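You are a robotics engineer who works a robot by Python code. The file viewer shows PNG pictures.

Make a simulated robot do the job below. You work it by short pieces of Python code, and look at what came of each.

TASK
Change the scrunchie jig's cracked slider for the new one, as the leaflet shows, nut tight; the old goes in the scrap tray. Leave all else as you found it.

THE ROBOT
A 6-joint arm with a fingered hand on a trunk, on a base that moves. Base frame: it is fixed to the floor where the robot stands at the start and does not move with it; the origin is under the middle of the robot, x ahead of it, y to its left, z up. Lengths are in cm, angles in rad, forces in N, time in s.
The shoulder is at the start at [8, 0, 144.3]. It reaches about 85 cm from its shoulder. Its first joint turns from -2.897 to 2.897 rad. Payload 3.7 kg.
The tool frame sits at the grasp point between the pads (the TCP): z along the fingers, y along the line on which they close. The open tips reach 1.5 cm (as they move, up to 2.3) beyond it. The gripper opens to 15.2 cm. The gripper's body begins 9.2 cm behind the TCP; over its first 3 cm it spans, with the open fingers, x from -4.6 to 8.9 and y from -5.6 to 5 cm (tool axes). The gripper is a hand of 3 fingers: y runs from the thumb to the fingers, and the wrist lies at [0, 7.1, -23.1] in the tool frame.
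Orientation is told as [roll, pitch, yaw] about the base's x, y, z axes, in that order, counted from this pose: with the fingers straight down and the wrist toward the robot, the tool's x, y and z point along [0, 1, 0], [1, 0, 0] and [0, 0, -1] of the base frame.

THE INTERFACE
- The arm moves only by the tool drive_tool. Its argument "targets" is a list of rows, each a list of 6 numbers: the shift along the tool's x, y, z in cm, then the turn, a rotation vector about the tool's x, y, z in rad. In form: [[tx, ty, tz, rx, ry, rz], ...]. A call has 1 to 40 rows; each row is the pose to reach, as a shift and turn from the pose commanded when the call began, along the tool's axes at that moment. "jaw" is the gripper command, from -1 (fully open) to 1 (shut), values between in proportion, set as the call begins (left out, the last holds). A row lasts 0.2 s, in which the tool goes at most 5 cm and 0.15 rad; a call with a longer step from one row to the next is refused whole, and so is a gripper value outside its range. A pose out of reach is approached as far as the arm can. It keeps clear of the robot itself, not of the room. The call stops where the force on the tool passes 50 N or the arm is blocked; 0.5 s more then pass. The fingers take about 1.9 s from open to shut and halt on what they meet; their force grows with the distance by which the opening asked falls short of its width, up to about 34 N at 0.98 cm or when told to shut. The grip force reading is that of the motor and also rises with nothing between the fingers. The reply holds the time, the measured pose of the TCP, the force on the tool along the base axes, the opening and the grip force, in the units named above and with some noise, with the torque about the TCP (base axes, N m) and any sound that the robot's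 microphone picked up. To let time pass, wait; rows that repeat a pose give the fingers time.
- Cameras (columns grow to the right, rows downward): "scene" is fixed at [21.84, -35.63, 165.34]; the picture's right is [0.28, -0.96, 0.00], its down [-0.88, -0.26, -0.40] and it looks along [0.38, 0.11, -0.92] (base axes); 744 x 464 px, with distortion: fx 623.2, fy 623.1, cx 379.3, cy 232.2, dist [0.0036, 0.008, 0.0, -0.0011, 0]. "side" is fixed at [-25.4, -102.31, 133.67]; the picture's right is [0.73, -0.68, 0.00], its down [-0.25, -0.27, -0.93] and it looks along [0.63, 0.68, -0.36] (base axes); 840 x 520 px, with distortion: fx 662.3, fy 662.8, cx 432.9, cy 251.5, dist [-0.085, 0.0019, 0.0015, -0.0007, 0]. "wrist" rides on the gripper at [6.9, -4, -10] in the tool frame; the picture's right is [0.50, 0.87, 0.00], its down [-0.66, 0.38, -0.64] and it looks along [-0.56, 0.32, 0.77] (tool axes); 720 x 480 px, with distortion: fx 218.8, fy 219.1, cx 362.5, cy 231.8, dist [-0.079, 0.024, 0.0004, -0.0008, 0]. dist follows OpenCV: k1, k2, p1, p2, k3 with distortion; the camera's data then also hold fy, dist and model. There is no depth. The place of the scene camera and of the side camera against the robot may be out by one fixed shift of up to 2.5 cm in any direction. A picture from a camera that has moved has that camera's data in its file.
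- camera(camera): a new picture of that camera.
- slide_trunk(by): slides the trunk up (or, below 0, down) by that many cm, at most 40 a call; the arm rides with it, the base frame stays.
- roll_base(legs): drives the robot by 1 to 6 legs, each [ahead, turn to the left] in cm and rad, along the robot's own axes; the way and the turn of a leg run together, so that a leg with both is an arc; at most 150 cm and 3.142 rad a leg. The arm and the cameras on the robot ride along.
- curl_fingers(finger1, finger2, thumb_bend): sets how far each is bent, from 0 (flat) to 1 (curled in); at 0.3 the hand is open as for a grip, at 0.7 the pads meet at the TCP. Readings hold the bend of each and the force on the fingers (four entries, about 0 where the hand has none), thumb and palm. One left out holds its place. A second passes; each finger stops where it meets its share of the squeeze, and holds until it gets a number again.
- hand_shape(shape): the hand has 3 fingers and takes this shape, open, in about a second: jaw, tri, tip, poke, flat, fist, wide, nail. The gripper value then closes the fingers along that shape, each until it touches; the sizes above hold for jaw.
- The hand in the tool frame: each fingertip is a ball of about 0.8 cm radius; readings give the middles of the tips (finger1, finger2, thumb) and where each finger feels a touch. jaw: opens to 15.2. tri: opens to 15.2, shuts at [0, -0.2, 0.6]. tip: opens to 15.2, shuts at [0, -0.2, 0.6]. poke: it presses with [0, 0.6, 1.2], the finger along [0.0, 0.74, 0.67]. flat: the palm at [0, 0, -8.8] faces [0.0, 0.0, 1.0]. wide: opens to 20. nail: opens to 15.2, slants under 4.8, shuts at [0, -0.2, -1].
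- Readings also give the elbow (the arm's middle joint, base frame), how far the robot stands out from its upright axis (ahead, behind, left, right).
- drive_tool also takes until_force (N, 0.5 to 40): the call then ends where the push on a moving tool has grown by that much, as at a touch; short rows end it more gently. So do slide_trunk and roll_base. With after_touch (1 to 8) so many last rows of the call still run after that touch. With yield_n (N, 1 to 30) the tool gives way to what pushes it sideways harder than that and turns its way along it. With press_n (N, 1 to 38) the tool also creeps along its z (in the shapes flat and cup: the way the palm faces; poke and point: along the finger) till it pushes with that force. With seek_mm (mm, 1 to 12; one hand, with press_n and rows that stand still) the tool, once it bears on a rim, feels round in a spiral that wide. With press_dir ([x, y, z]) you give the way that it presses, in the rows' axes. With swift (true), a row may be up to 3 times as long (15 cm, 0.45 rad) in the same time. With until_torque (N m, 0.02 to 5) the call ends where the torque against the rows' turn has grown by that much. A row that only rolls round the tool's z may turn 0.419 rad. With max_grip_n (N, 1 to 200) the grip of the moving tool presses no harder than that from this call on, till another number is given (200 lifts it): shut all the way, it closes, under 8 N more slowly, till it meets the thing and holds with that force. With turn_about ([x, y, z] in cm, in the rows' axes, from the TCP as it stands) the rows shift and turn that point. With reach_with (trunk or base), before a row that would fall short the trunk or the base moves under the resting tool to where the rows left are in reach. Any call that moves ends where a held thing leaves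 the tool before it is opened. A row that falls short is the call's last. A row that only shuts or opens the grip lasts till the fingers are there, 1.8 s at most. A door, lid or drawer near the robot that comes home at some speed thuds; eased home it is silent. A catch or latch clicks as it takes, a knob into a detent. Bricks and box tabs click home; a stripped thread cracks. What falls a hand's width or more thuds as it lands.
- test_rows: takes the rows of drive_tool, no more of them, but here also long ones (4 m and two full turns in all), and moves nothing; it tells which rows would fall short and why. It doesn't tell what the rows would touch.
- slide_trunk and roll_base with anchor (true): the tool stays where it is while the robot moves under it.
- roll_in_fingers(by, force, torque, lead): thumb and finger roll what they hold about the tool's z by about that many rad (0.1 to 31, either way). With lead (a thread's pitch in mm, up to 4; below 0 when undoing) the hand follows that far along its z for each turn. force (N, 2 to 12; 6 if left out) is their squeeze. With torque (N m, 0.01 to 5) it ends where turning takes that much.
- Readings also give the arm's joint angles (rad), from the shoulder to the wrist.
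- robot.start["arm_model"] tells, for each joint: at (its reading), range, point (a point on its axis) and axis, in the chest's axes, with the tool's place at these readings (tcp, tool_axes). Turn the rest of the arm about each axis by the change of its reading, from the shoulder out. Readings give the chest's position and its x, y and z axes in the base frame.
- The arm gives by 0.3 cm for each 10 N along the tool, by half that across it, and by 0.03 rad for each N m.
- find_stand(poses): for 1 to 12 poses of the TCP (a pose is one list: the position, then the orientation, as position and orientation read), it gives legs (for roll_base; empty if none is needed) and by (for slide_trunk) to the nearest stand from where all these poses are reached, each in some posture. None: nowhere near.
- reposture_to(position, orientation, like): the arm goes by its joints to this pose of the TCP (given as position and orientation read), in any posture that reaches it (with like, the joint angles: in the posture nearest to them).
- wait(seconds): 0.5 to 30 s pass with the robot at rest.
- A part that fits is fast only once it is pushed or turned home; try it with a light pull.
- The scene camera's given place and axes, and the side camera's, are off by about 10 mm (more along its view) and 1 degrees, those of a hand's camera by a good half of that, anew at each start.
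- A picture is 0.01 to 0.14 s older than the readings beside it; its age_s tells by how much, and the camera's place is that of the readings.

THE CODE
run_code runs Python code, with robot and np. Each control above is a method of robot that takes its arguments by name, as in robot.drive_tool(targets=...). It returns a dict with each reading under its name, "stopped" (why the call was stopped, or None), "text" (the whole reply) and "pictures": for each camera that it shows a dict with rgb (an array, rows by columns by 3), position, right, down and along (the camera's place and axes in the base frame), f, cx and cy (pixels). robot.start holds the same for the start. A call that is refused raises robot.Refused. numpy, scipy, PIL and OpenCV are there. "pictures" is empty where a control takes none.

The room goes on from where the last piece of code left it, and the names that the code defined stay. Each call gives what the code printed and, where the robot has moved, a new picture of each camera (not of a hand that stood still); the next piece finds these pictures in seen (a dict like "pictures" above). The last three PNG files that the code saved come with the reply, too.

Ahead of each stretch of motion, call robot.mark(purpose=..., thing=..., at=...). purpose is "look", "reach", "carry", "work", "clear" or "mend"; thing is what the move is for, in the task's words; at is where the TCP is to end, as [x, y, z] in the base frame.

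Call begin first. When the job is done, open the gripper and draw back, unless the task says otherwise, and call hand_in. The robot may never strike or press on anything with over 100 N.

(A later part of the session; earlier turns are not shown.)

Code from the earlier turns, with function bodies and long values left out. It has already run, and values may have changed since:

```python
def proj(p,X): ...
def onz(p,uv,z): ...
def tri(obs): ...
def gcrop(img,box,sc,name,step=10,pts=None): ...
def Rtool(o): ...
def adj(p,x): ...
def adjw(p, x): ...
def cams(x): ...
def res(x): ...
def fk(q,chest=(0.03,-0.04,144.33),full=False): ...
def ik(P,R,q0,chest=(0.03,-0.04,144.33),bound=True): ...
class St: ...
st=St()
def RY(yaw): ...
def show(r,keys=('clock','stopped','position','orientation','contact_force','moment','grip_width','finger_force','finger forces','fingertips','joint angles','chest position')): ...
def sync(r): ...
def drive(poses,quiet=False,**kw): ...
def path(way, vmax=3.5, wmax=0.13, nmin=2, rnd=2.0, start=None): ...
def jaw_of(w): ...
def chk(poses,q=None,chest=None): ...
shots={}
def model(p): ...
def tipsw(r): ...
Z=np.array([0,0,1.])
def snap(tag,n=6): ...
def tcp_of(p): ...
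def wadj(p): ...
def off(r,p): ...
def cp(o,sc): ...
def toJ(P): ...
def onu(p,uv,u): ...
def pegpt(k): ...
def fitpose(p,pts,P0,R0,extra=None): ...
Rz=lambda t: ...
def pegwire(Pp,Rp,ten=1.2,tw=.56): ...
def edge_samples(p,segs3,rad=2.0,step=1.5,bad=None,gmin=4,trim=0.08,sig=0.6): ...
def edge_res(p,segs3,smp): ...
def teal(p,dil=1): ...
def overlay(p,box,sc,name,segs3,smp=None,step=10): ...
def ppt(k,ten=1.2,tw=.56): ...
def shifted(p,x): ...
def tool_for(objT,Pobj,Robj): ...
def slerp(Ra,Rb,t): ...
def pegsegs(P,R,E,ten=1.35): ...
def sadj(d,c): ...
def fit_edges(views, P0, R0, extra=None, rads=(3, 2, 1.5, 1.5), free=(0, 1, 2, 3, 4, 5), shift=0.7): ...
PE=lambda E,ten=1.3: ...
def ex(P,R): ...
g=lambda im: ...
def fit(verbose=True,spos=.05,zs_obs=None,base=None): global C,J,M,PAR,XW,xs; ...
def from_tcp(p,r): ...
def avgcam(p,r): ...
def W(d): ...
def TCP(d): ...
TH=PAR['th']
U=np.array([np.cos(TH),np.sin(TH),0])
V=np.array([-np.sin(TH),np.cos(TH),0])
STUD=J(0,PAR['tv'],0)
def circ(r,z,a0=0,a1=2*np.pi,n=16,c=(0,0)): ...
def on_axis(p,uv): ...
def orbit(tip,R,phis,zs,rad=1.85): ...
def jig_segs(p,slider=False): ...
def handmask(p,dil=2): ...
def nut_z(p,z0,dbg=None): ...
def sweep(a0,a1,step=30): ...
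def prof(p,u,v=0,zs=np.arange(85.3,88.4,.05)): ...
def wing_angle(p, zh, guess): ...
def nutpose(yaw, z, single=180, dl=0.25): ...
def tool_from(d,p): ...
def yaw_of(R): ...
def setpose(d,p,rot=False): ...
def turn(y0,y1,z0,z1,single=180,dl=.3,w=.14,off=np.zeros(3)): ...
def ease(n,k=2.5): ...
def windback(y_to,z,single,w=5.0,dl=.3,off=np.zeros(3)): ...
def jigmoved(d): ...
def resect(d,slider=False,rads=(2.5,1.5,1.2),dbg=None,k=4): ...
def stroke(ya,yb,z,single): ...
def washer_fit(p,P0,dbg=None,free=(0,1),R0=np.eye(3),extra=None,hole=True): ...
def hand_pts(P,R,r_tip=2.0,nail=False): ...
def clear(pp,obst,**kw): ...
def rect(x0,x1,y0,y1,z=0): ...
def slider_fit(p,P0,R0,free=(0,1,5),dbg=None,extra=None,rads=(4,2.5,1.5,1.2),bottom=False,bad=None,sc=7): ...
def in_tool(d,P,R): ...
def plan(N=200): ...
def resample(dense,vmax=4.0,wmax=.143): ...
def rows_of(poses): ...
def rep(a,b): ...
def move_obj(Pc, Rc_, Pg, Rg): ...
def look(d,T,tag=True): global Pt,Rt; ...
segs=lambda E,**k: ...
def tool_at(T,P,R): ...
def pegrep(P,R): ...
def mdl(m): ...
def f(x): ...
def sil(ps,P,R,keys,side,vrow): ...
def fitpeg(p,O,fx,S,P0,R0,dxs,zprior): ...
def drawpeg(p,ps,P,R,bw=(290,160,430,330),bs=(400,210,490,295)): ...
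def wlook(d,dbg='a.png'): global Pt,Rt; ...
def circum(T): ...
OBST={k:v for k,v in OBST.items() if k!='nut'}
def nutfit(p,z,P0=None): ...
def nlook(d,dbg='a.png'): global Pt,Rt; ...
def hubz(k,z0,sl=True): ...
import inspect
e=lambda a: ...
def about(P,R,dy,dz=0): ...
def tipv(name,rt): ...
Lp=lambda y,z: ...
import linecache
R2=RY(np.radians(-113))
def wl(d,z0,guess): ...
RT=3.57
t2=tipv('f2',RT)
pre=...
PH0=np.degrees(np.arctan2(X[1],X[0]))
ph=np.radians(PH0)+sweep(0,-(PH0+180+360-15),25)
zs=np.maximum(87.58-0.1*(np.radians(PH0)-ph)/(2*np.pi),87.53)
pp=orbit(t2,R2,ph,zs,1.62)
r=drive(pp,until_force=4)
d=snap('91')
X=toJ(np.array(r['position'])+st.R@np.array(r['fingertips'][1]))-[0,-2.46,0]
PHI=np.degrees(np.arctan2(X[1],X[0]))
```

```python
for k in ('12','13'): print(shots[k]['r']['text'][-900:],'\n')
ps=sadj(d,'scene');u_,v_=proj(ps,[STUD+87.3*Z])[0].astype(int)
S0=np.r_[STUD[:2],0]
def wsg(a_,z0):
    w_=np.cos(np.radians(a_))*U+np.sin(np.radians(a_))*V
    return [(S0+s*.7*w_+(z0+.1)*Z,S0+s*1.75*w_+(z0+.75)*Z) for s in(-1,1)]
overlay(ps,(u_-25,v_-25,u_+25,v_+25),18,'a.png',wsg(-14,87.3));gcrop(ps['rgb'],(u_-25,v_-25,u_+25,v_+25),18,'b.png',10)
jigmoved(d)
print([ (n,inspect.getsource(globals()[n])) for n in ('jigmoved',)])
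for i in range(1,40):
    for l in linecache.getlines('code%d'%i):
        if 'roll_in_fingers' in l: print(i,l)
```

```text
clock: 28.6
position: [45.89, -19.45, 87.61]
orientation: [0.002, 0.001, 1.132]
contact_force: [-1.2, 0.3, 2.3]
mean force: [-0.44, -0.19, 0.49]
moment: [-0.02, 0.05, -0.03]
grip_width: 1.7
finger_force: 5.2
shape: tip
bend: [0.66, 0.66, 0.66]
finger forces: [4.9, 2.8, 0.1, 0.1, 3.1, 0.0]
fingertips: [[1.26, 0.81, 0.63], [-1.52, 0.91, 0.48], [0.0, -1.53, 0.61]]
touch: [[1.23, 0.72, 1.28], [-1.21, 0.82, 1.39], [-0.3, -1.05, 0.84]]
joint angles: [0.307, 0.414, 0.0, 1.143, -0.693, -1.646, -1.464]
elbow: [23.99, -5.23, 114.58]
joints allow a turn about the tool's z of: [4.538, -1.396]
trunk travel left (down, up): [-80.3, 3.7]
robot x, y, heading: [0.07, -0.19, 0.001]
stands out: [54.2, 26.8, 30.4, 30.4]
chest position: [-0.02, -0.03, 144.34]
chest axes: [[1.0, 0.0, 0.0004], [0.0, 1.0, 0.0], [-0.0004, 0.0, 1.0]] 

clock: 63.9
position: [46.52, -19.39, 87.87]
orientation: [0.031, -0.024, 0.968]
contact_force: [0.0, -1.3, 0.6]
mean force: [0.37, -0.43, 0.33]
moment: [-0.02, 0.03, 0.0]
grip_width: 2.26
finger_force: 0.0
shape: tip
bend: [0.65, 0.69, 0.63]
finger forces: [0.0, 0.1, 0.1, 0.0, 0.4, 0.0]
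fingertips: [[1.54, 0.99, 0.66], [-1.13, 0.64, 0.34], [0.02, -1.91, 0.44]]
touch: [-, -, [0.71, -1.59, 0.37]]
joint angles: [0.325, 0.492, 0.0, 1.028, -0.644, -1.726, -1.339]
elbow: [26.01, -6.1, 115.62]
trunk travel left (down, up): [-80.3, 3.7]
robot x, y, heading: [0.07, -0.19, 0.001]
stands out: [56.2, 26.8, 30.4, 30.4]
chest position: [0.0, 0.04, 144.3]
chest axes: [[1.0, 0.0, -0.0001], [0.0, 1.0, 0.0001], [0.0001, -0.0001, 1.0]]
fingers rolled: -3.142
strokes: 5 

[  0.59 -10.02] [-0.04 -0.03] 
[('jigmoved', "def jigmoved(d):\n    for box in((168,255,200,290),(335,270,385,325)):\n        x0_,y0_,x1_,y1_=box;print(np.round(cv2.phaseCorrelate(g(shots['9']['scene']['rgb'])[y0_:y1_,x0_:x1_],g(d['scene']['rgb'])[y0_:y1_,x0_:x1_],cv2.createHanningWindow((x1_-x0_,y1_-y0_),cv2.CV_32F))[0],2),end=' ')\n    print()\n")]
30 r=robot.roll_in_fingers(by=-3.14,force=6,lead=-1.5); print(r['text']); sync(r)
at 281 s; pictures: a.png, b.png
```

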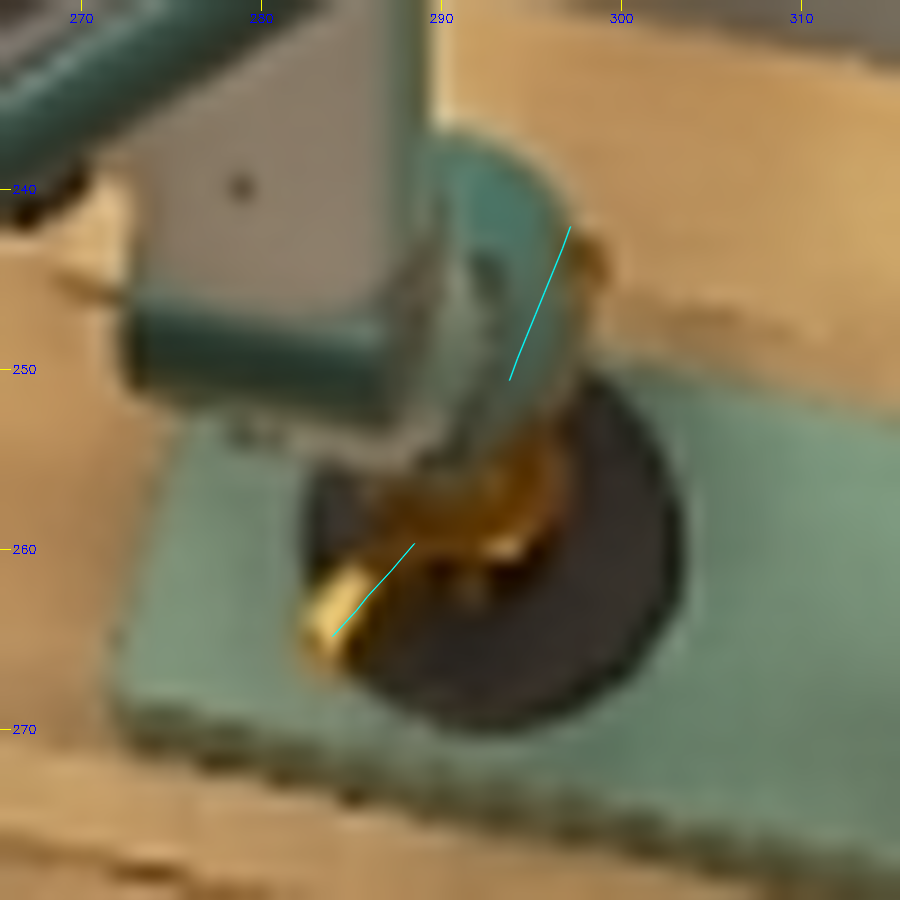

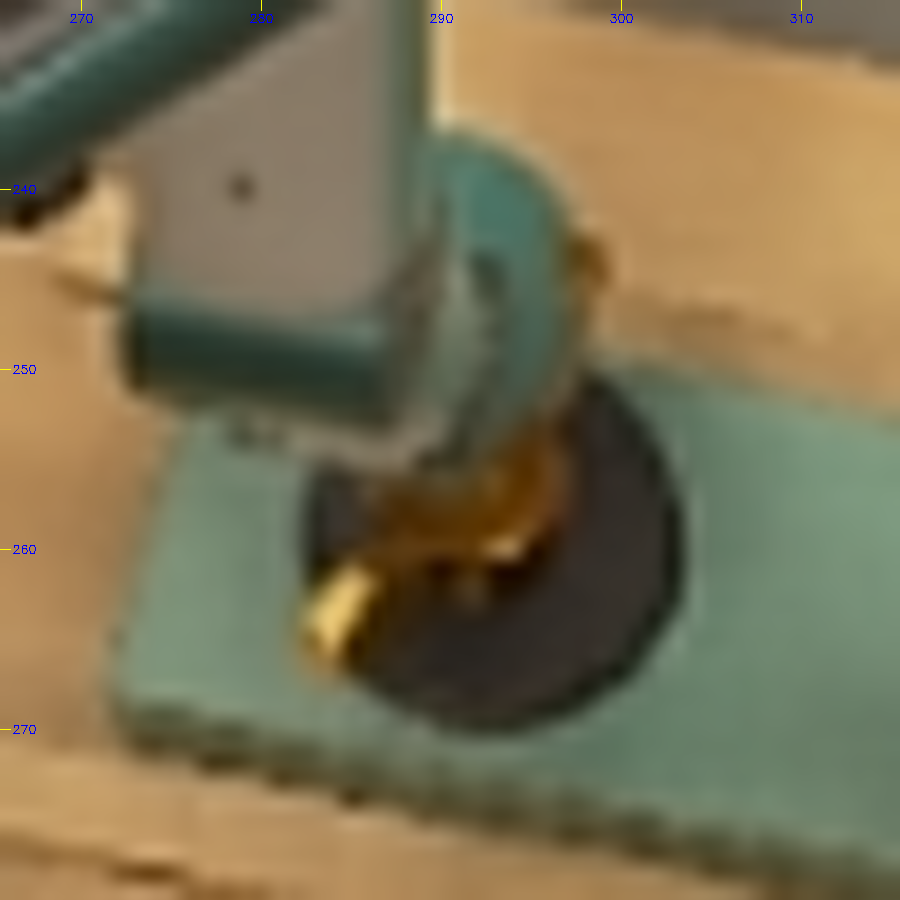

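```python
st.R=R2
YG=np.radians(-99)
PG,RG=nutpose(YG,87.8,180,.28);PG=PG+np.array([.04,.03,0])
P0=st.P.copy()
way=[(P0+.35*V+2.3*Z-.3*U,R2),(PG+2.6*Z+.3*U,RG),(PG,RG)]
pp=path(way,vmax=1.6,rnd=.9)
for P,R in pp: print(np.round(toJ(P)-[0,-2.46,0],2),np.round(toJ(P+R@tipv('f2',3.0))-[0,-2.46,0],2),clear([(P,R)],OBST,r_tip=3.0))
robot.mark(purpose='reach',thing='wing nut',at=list(map(float,PG)))
r=drive(pp,jaw=jaw_of(4.2))
d=snap('92');p=wl(d,87.3,-15);hubz('92',87.3);print(toJ(tool_from(d,p)[0])-[0,-2.46,0],toJ(PG)-[0,-2.46,0])
```

```text
[ 5.23  0.82 88.65] [ 2.23  0.73 88.05] {'fixed peg': 7.0, 'hook peg': 3.9, 'leaflet': 3.0}
[ 5.11  0.96 89.57] [ 2.11  0.87 88.97] {'fixed peg': 6.8, 'hook peg': 4.0, 'leaflet': 3.6}
[ 4.49  0.95 90.43] [ 1.49  0.79 89.83] {'fixed peg': 6.3, 'hook peg': 3.9, 'leaflet': 4.5}
[ 3.17  0.59 90.46] [ 0.2   0.21 89.86] {'fixed peg': 5.4, 'hook peg': 3.3, 'leaflet': 5.7}
[ 1.82  0.2  90.43] [-1.13 -0.38 89.83] {'fixed peg': 4.6, 'hook peg': 2.7, 'leaflet': 7.0}
[ 0.58 -0.15 90.27] [-2.32 -0.94 89.67] {'fixed peg': 4.1, 'hook peg': 1.8, 'leaflet': 8.1}
[ 0.13 -0.24 89.2 ] [-2.75 -1.06 88.6 ] {'fixed peg': 3.7, 'hook peg': 1.5, 'leaflet': 8.0}
[ 0.03 -0.24 88.27] [-2.86 -1.06 87.67] {'fixed peg': 3.6, 'hook peg': 1.4, 'leaflet': 7.6}
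[-0.03 -0.24 87.8 ] [-2.91 -1.06 87.2 ] {'fixed peg': 3.5, 'hook peg': 1.4, 'leaflet': 7.4}
clock=283.3; stopped=None; position=[46.25, -19.75, 87.61]; orientation=[0.0, 0.001, -1.723]; contact_force=[-0.1, 0.8, 0.4]; moment=[-0.01, -0.01, 0.05]; grip_width=4.08; finger_force=0.0; finger forces=[0.1, 0.1, 0.1, 0.0, 0.1, 0.0]; fingertips=[[2.64, 1.51, 0.76], [-2.47, 1.48, 0.62], [0.06, -2.86, 0.67]]; joint angles=[0.623, 0.538, 0.0, 0.876, 0.621, -1.742, 1.105]; chest position=[-0.01, 0.04, 145.8]
  >> ["joints allow a turn about the tool's z of: [1.745, -0.873]"]
resect [-0.039  0.006 -0.007 -0.002  0.001 -0.001] 343 0.35
f1 [ 2.222 -2.535 86.835] r 3.37 ang -49.0
f2 [-2.731 -1.278 86.981] r 3.02 ang -155.0
th [ 0.767  2.327 86.925] r 2.45 ang 72.0
wing -18 0.74
resect [-0.039  0.006 -0.007 -0.002  0.001 -0.001] 343 0.35
92 (62, array([-0.006, -2.432, 87.286]), array([354.079, 215.305]))
[ 0.023 -0.434 87.597] [-0.026 -0.244 87.8  ]
at 283 s; pictures: scene, wrist, side, a.png, b.png
```

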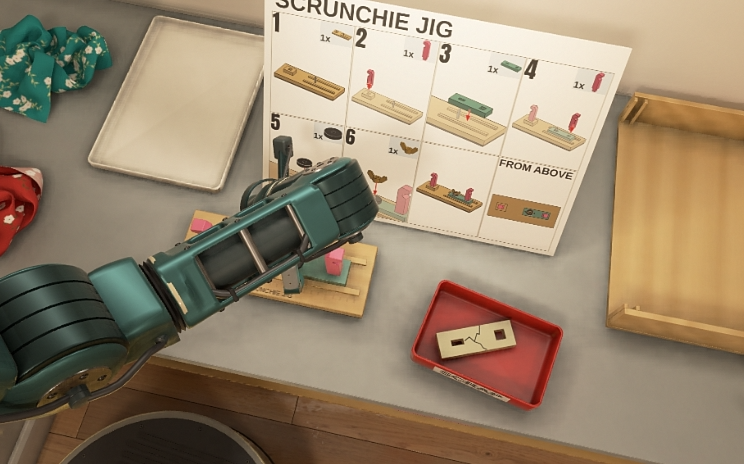

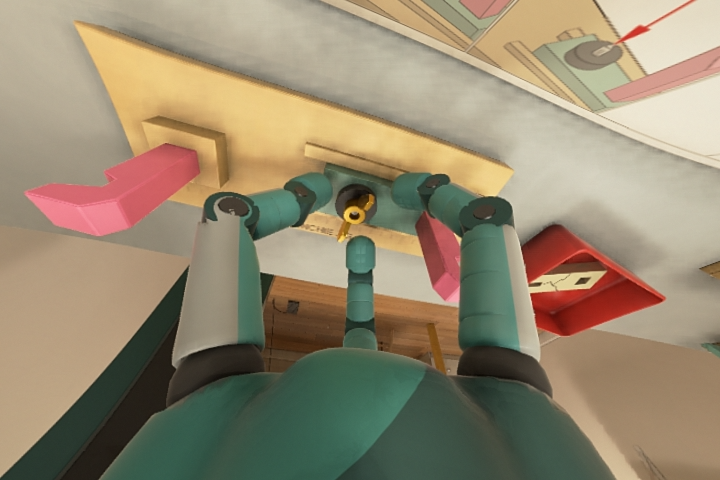

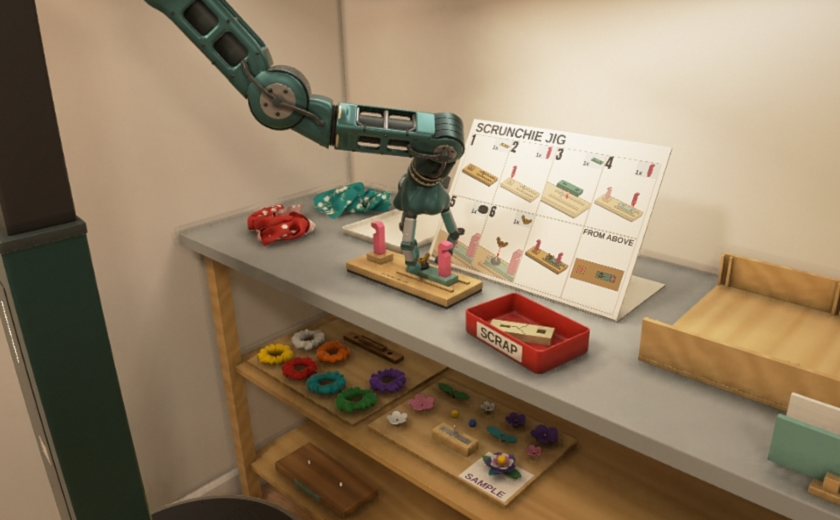

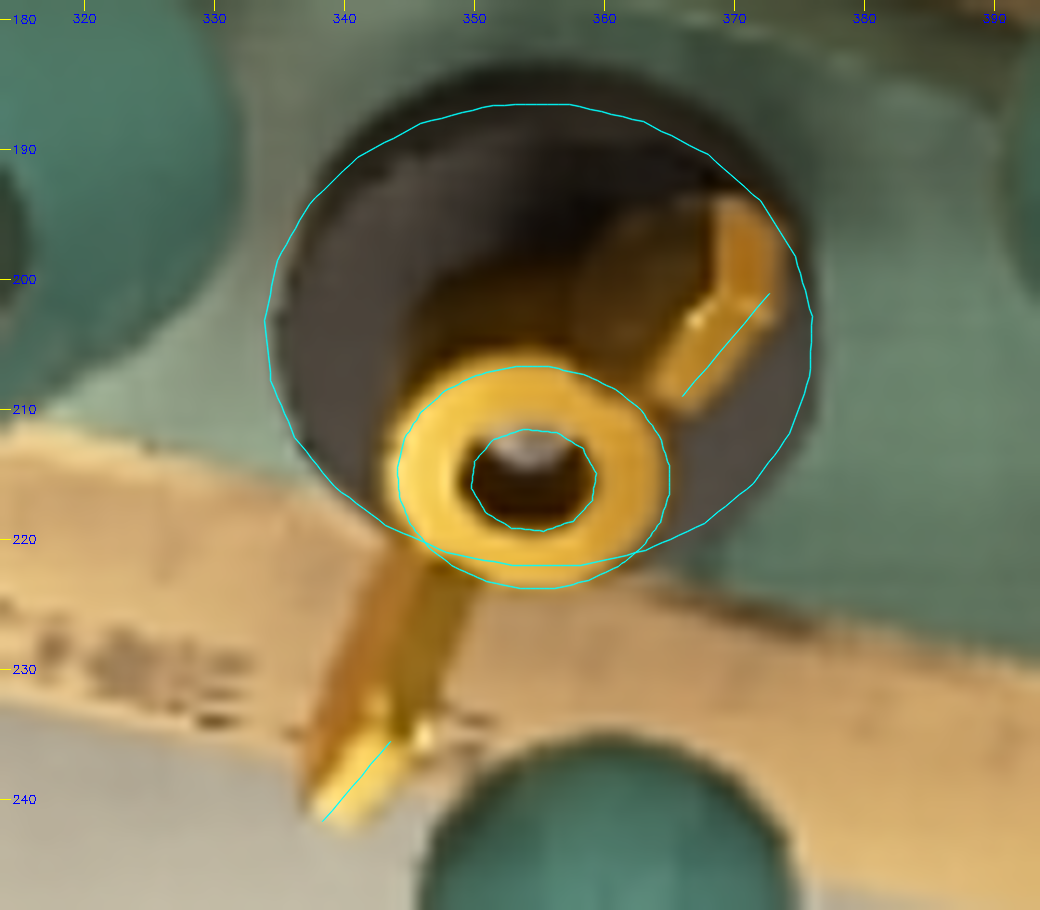

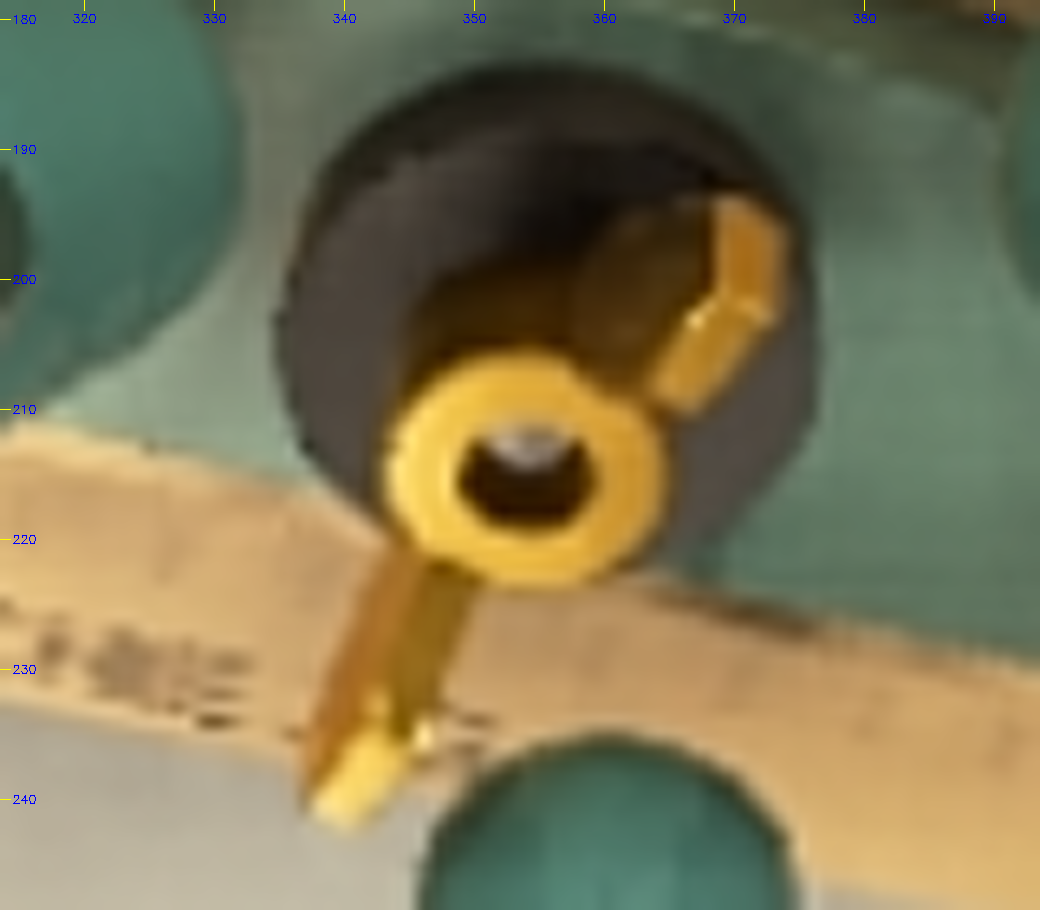

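```python
Pt,Rt=tool_from(d,p);st.P=Pt.copy();st.R=RG
PG=nutpose(YG,87.8,180,.28)[0]
robot.mark(purpose='reach',thing='wing nut',at=list(map(float,PG)))
r=drive([(PG,RG)]*6,jaw=1,max_grip_n=18)
d=snap('93');p=wl(d,87.3,-18);print(toJ(tool_from(d,p)[0])-[0,-2.46,0]);jigmoved(d)
```

```text
clock=285.0; stopped=None; position=[46.26, -19.59, 87.82]; orientation=[0.001, -0.002, -1.721]; contact_force=[1.5, -1.4, 0.2]; moment=[-0.13, 0.08, 0.01]; grip_width=1.16; finger_force=12.6; finger forces=[9.4, 11.6, 0.1, 0.0, 10.5, 0.0]; fingertips=[[1.11, 0.64, 0.58], [-1.32, 0.75, 0.69], [0.07, -1.57, 0.6]]; joint angles=[0.621, 0.529, 0.0, 0.901, 0.621, -1.752, 1.114]; chest position=[0.01, 0.02, 145.8]
  >> ['mean force: [-0.1, 0.05, 0.2]', 'touch: [[1.15, 0.3, 1.55], [-1.43, 0.3, 1.58], [-0.09, -1.0, 0.6]]', "joints allow a turn about the tool's z of: [1.745, -0.873]"]
resect [-0.098 -0.06  -0.007 -0.002  0.002 -0.   ] 374 0.4
f1 [ 0.937 -1.278 87.219] r 1.58 ang -54.0
f2 [-1.449 -0.802 87.112] r 1.66 ang -151.0
th [ 0.457  1.117 87.19 ] r 1.21 ang 68.0
wing -16 0.74
[ 0.014 -0.388 87.797]
[ -8.29 -12.71] [-0.14  0.12]
at 285 s; pictures: scene, wrist, side, a.png, b.png
```

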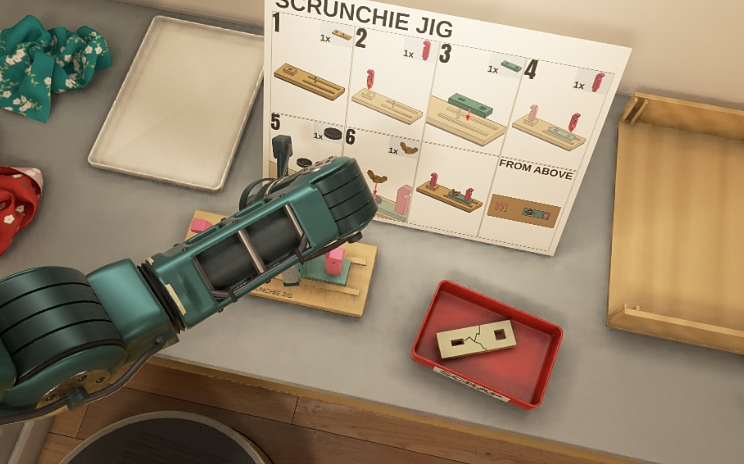

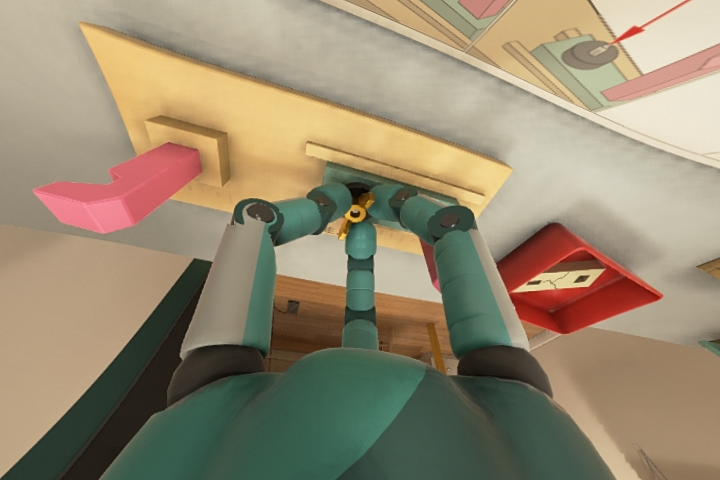

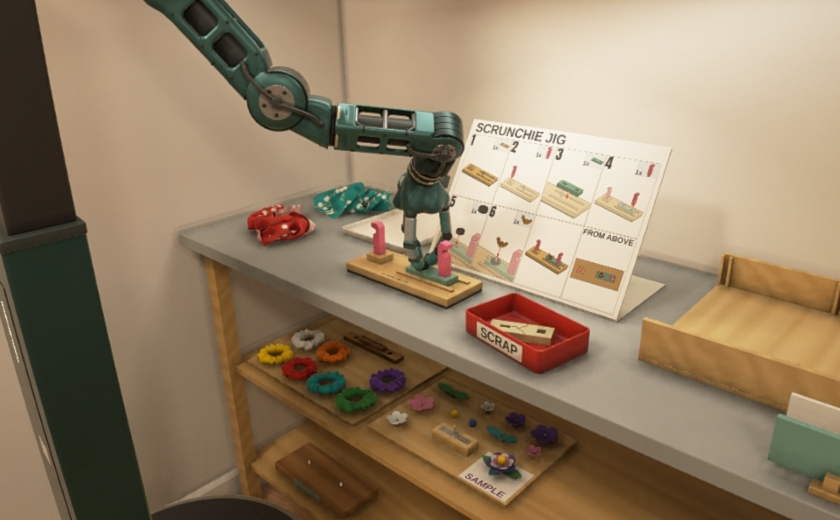

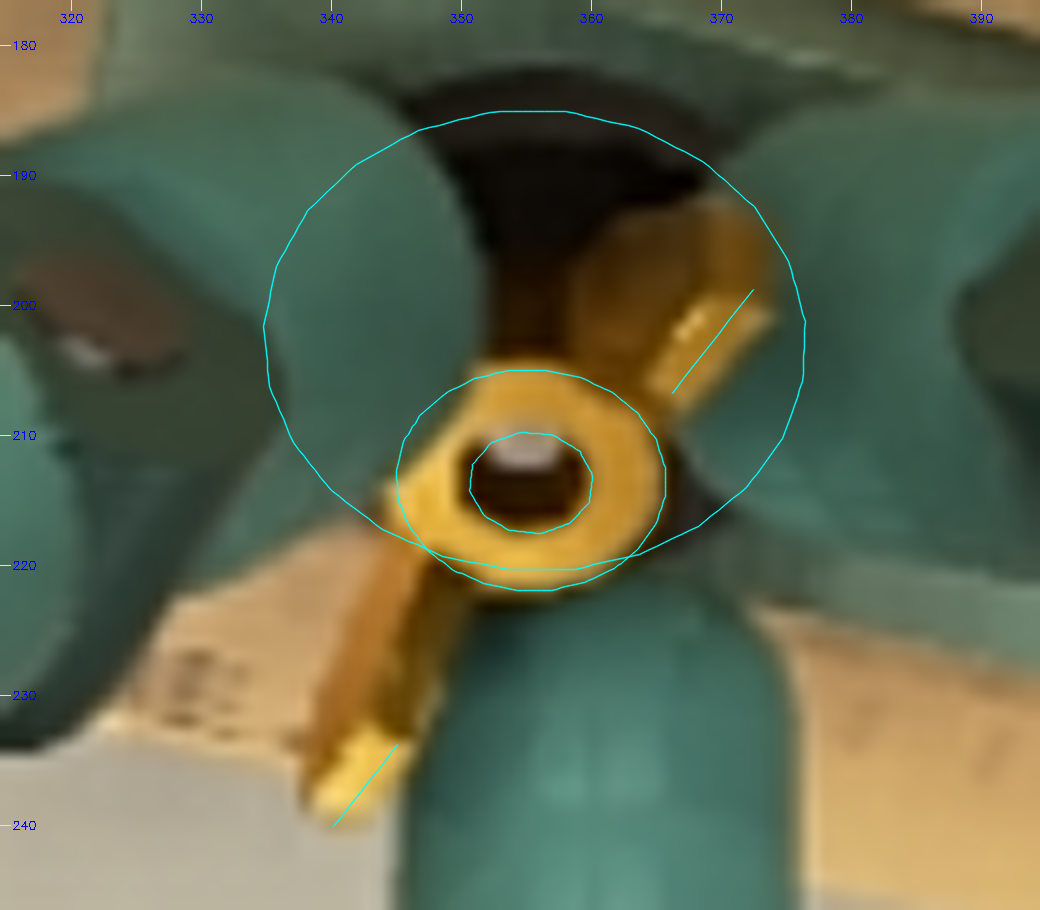

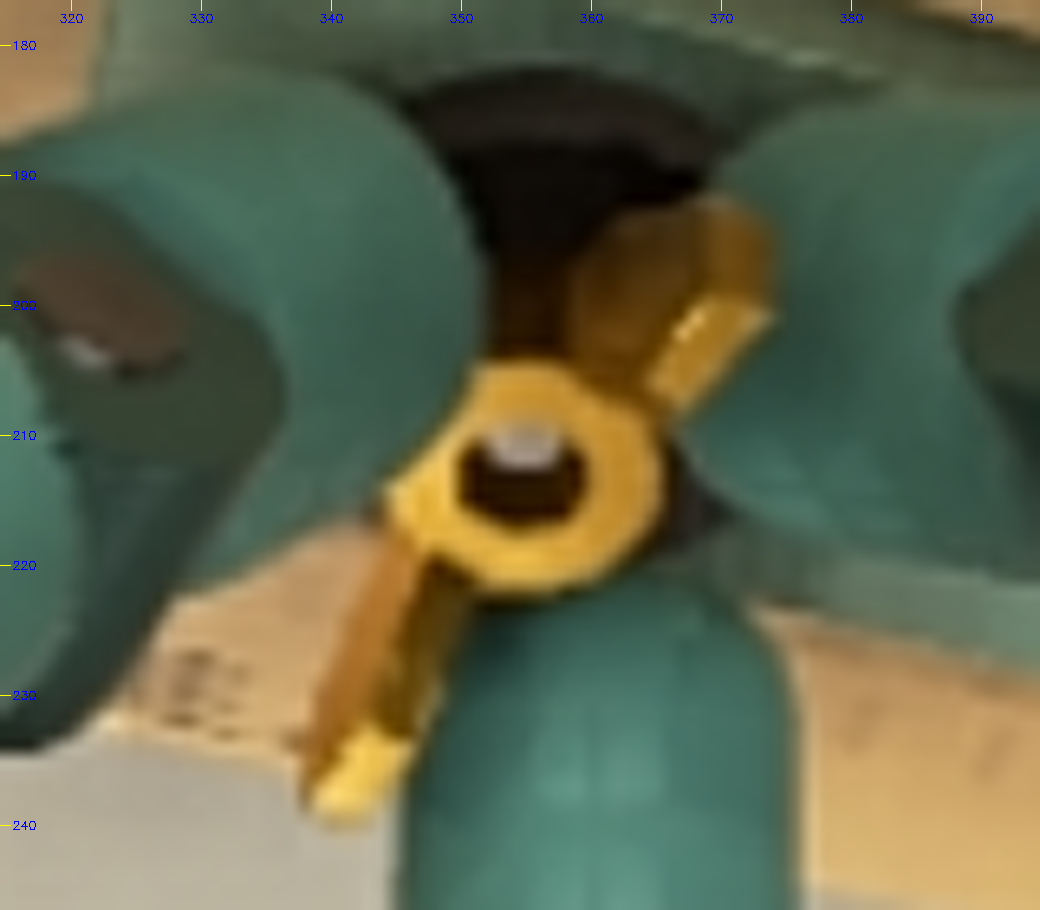

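```python
Pt,Rt=tool_from(d,p);st.P=np.r_[Pt[:2]+np.array([.02,.02]),87.8];st.R=RG
P0=st.P.copy()
an=sweep(0,-28,3.5)
pp=[about(P0,RG,a,min(.12,.04*(i+1))) for i,a in enumerate(an)]
print(len(pp),clear(pp,OBST,r_tip=1.5))
robot.mark(purpose='work',thing='wing nut',at=list(map(float,pp[-1][0])))
r=drive(pp+[pp[-1]]*2,until_torque=0.3);print(np.degrees(r['orientation'][2]))
d=snap('94');p=wl(d,87.28,-35);print(toJ(tool_from(d,p)[0])-[0,-2.46,0]);jigmoved(d)
```

```text
10 {'fixed peg': 4.7, 'hook peg': -0.9, 'leaflet': 7.2}
clock=287.5; stopped=None; position=[45.92, -19.8, 88.35]; orientation=[0.003, 0.002, -2.21]; contact_force=[0.1, -3.6, 4.5]; moment=[-0.07, 0.02, 0.14]; grip_width=1.13; finger_force=17.4; finger forces=[13.5, 19.8, 0.0, 0.1, 17.7, 0.0]; fingertips=[[0.59, 0.34, 0.23], [-0.68, 0.39, 0.47], [0.03, -0.96, 0.24]]; joint angles=[0.644, 0.387, 0.0, 1.159, 0.7, -1.555, 1.55]; chest position=[-0.14, -0.04, 145.67]
  >> ['mean force: [-0.13, -4.27, 4.46]', 'touch: [[0.41, 0.0, 1.1], [-0.69, -0.02, 1.17], [-0.36, -1.07, 1.18]]', "joints allow a turn about the tool's z of: [1.222, -4.712]"]
-126.62367272391194
resect [-0.029  0.025 -0.035  0.001  0.001  0.001] 272 0.4
f1 [-0.005 -1.136 88.034] r 1.14 ang -90.0
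f2 [-0.986 -0.328 87.791] r 1.04 ang -162.0
th [ 0.442  0.206 88.026] r 0.49 ang 25.0
wing -31 0.42
[-0.22  -0.49  88.263]
[ 0.89 -8.91] [-0.2   0.03]
at 288 s; pictures: scene, wrist, side, a.png, b.png
```

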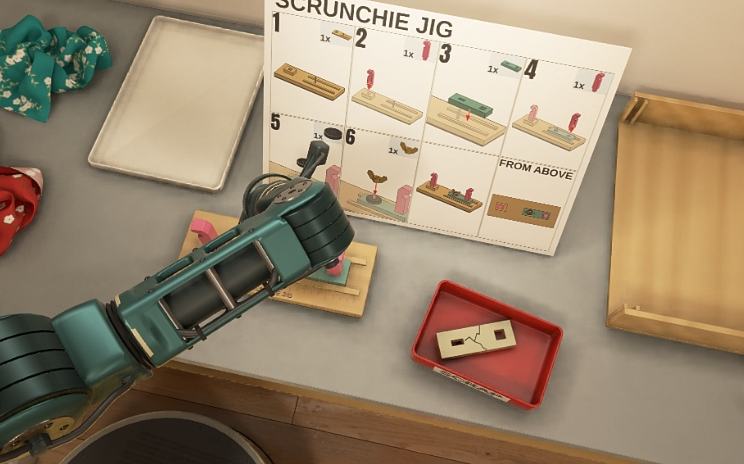

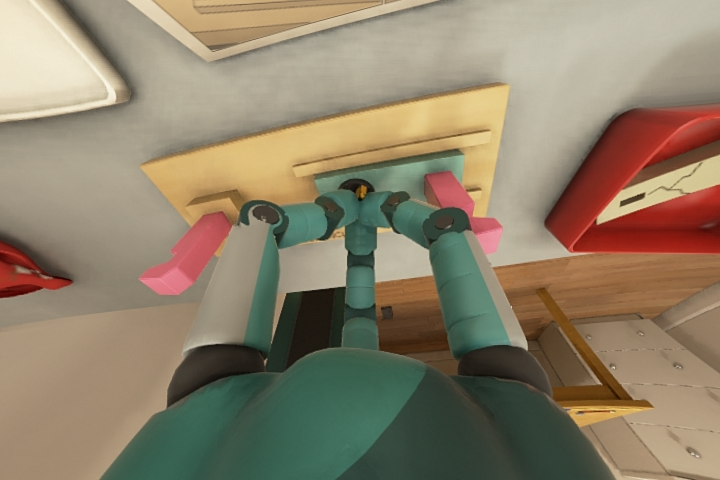

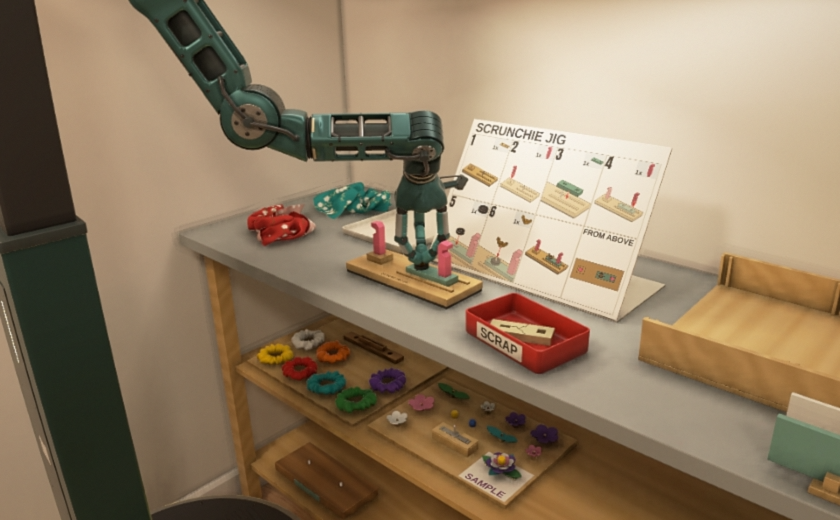

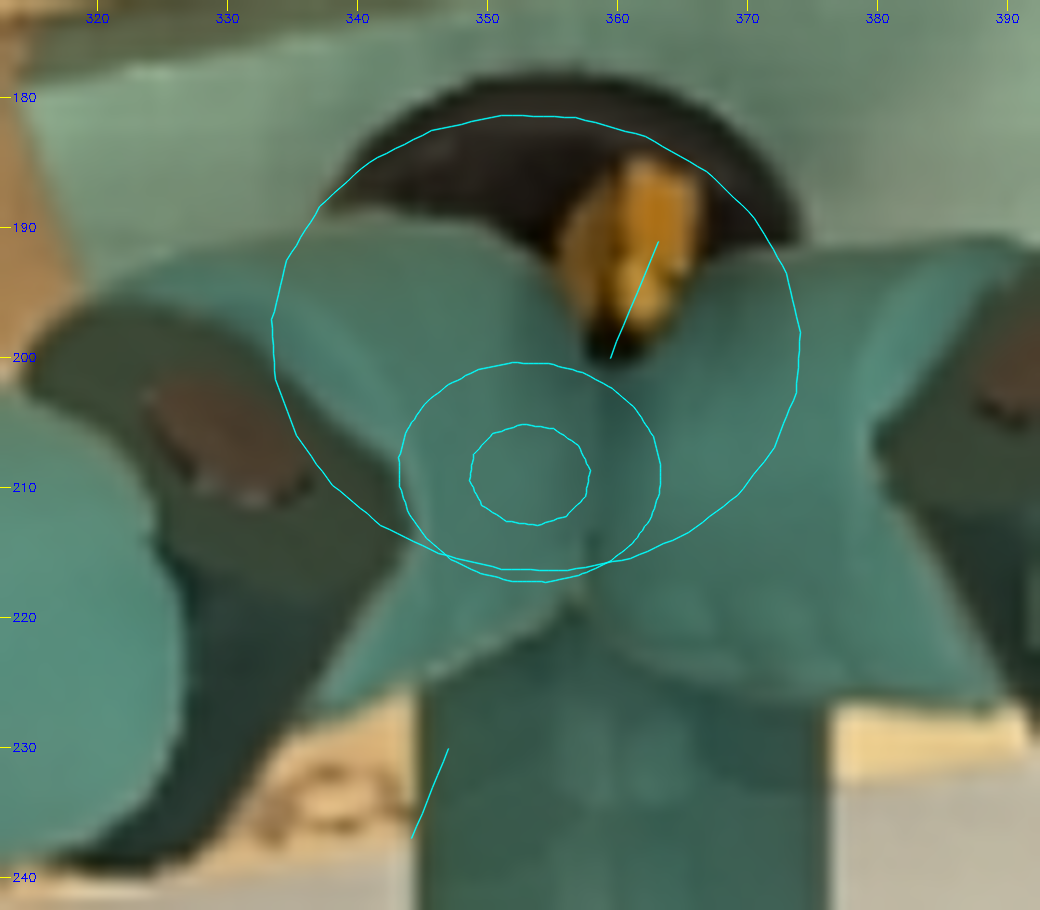

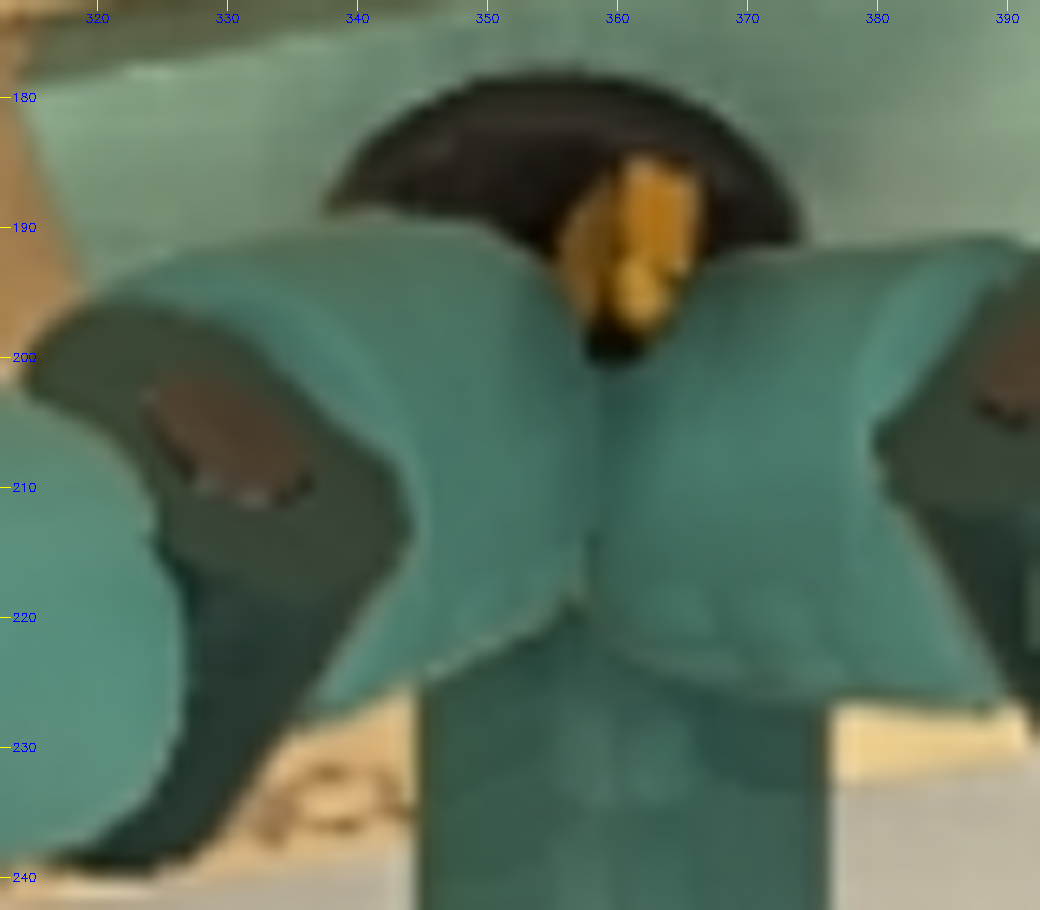

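```python
print(st.P,pp[-1][0]);st.P=pp[-1][0].copy();st.R=pp[-1][1]
def wingpose(w,z,C=(-.73,.73),th=7):
    # w: wing angle in the jig frame (deg); finger 1 behind one wing, finger 2 behind the other
    b=np.radians(w)+TH;a_=np.array([np.cos(b),np.sin(b),0]);n_=np.array([-np.sin(b),np.cos(b),0])
    return S0+C[0]*a_+C[1]*n_+z*Z,RY(b+np.radians(th-60))
PH_,RH_=wingpose(-31+14,89.8)
P0=st.P.copy();RA=st.R.copy()
way=[(P0+1.9*Z+.5*V,RA),(PH_+.15*Z,RH_)]
pp=[(P0+.25*Z+.1*V,RA),(P0+.6*Z+.25*V,RA)]+path(way,vmax=1.5,wmax=.14,rnd=.4,start=(P0+.6*Z+.25*V,RA))
for P,R in pp: print(np.round(toJ(P)-[0,-2.46,0],2),round(np.degrees(yaw_of(R)[2])),clear([(P,R)],OBST,r_tip=2.2))
print(robot.test_rows(targets=rows_of(pp))['text'])
robot.mark(purpose='mend',thing='wing nut',at=list(map(float,pp[-1][0])))
r=drive(pp,jaw=jaw_of(2.8))
d=snap('95');p=wl(d,87.28,-31);hubz('95',87.3);print(toJ(tool_from(d,p)[0])-[0,-2.46,0],toJ(st.P)-[0,-2.46,0]);jigmoved(d)
```

```text
[ 45.944 -19.709  87.92 ] [ 45.944 -19.709  87.92 ]
[-0.14 -0.24 88.17] -127 {'fixed peg': 5.7, 'hook peg': -0.9, 'leaflet': 7.6}
[-0.14 -0.09 88.52] -127 {'fixed peg': 5.6, 'hook peg': -0.8, 'leaflet': 7.8}
[-0.14 -0.   88.98] -127 {'fixed peg': 5.6, 'hook peg': -0.5, 'leaflet': 8.0}
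[-0.15  0.16 89.77] -126 {'fixed peg': 5.5, 'hook peg': -0.2, 'leaflet': 8.4}
[-0.19  0.26 89.84] -119 {'fixed peg': 4.9, 'hook peg': 0.3, 'leaflet': 8.3}
[-0.23  0.35 89.85] -111 {'fixed peg': 4.3, 'hook peg': 0.9, 'leaflet': 8.3}
[-0.27  0.44 89.87] -103 {'fixed peg': 3.9, 'hook peg': 1.4, 'leaflet': 8.5}
[-0.32  0.54 89.89] -96 {'fixed peg': 3.5, 'hook peg': 2.0, 'leaflet': 8.9}
[-0.36  0.63 89.9 ] -88 {'fixed peg': 3.4, 'hook peg': 2.6, 'leaflet': 9.2}
[-0.4   0.73 89.92] -80 {'fixed peg': 3.3, 'hook peg': 3.0, 'leaflet': 9.1}
[-0.44  0.82 89.93] -72 {'fixed peg': 3.5, 'hook peg': 2.6, 'leaflet': 9.0}
[-0.47  0.88 89.94] -67 {'fixed peg': 3.7, 'hook peg': 2.3, 'leaflet': 9.0}
[-0.48  0.91 89.95] -65 {'fixed peg': 3.8, 'hook peg': 2.2, 'leaflet': 8.9}
would fall short: row 13 (row 13: joint 5 at its end (1 is at the shoulder); short by 0.4 cm and 0.07 rad; no clear posture reaches the last pose from here; it does with the tool turned by [-0.087, -0.244, 0.0] rad about the base axes; with reach_with the robot looks for a place from which the rows are in reach)
fingertips at the last pose, as now bent (base frame): [[46.1, -18.5, 89.7], [45.1, -19.1, 89.6], [45.1, -17.5, 89.7]]
clock=290.5; stopped=None; position=[45.69, -18.5, 89.86]; orientation=[0.002, -0.004, -1.197]; contact_force=[-0.1, -0.5, 0.4]; moment=[0.02, 0.0, 0.0]; grip_width=2.83; finger_force=0.2; finger forces=[0.0, 0.0, 0.0, 0.0, 0.1, 0.0]; fingertips=[[1.97, 1.09, 0.66], [-1.89, 1.15, 0.6], [-0.05, -2.34, 0.55]]; joint angles=[0.555, 0.588, 0.0, 0.874, 0.438, -2.012, 0.716]; chest position=[0.05, 0.01, 145.69]
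  >> ['out of reach, approached as far as the arm can: row 13 (row 13: joint 5 at its end (1 is at the shoulder); short by 0.3 cm and 0.07 rad)', "joints allow a turn about the tool's z of: [2.269, 0.0]"]
resect [-0.008 -0.034 -0.042 -0.001 -0.001  0.001] 280 0.28
f1 [ 1.93   0.316 89.201] r 1.96 ang 9.0
f2 [-1.757 -0.829 89.253] r 1.94 ang -155.0
th [-0.974  3.039 89.287] r 3.19 ang 108.0
wing -36 0.49
resect [-0.008 -0.034 -0.042 -0.001 -0.001  0.001] 280 0.28
95 (54, array([-0.032, -2.434, 87.167]), array([371.01 , 201.945]))
[-0.269  0.81  89.85 ] [-0.485  0.913 89.95 ]
[-3.04 -2.09] [-0.02  0.14]
at 291 s; pictures: scene, wrist, side, a.png, b.png
```

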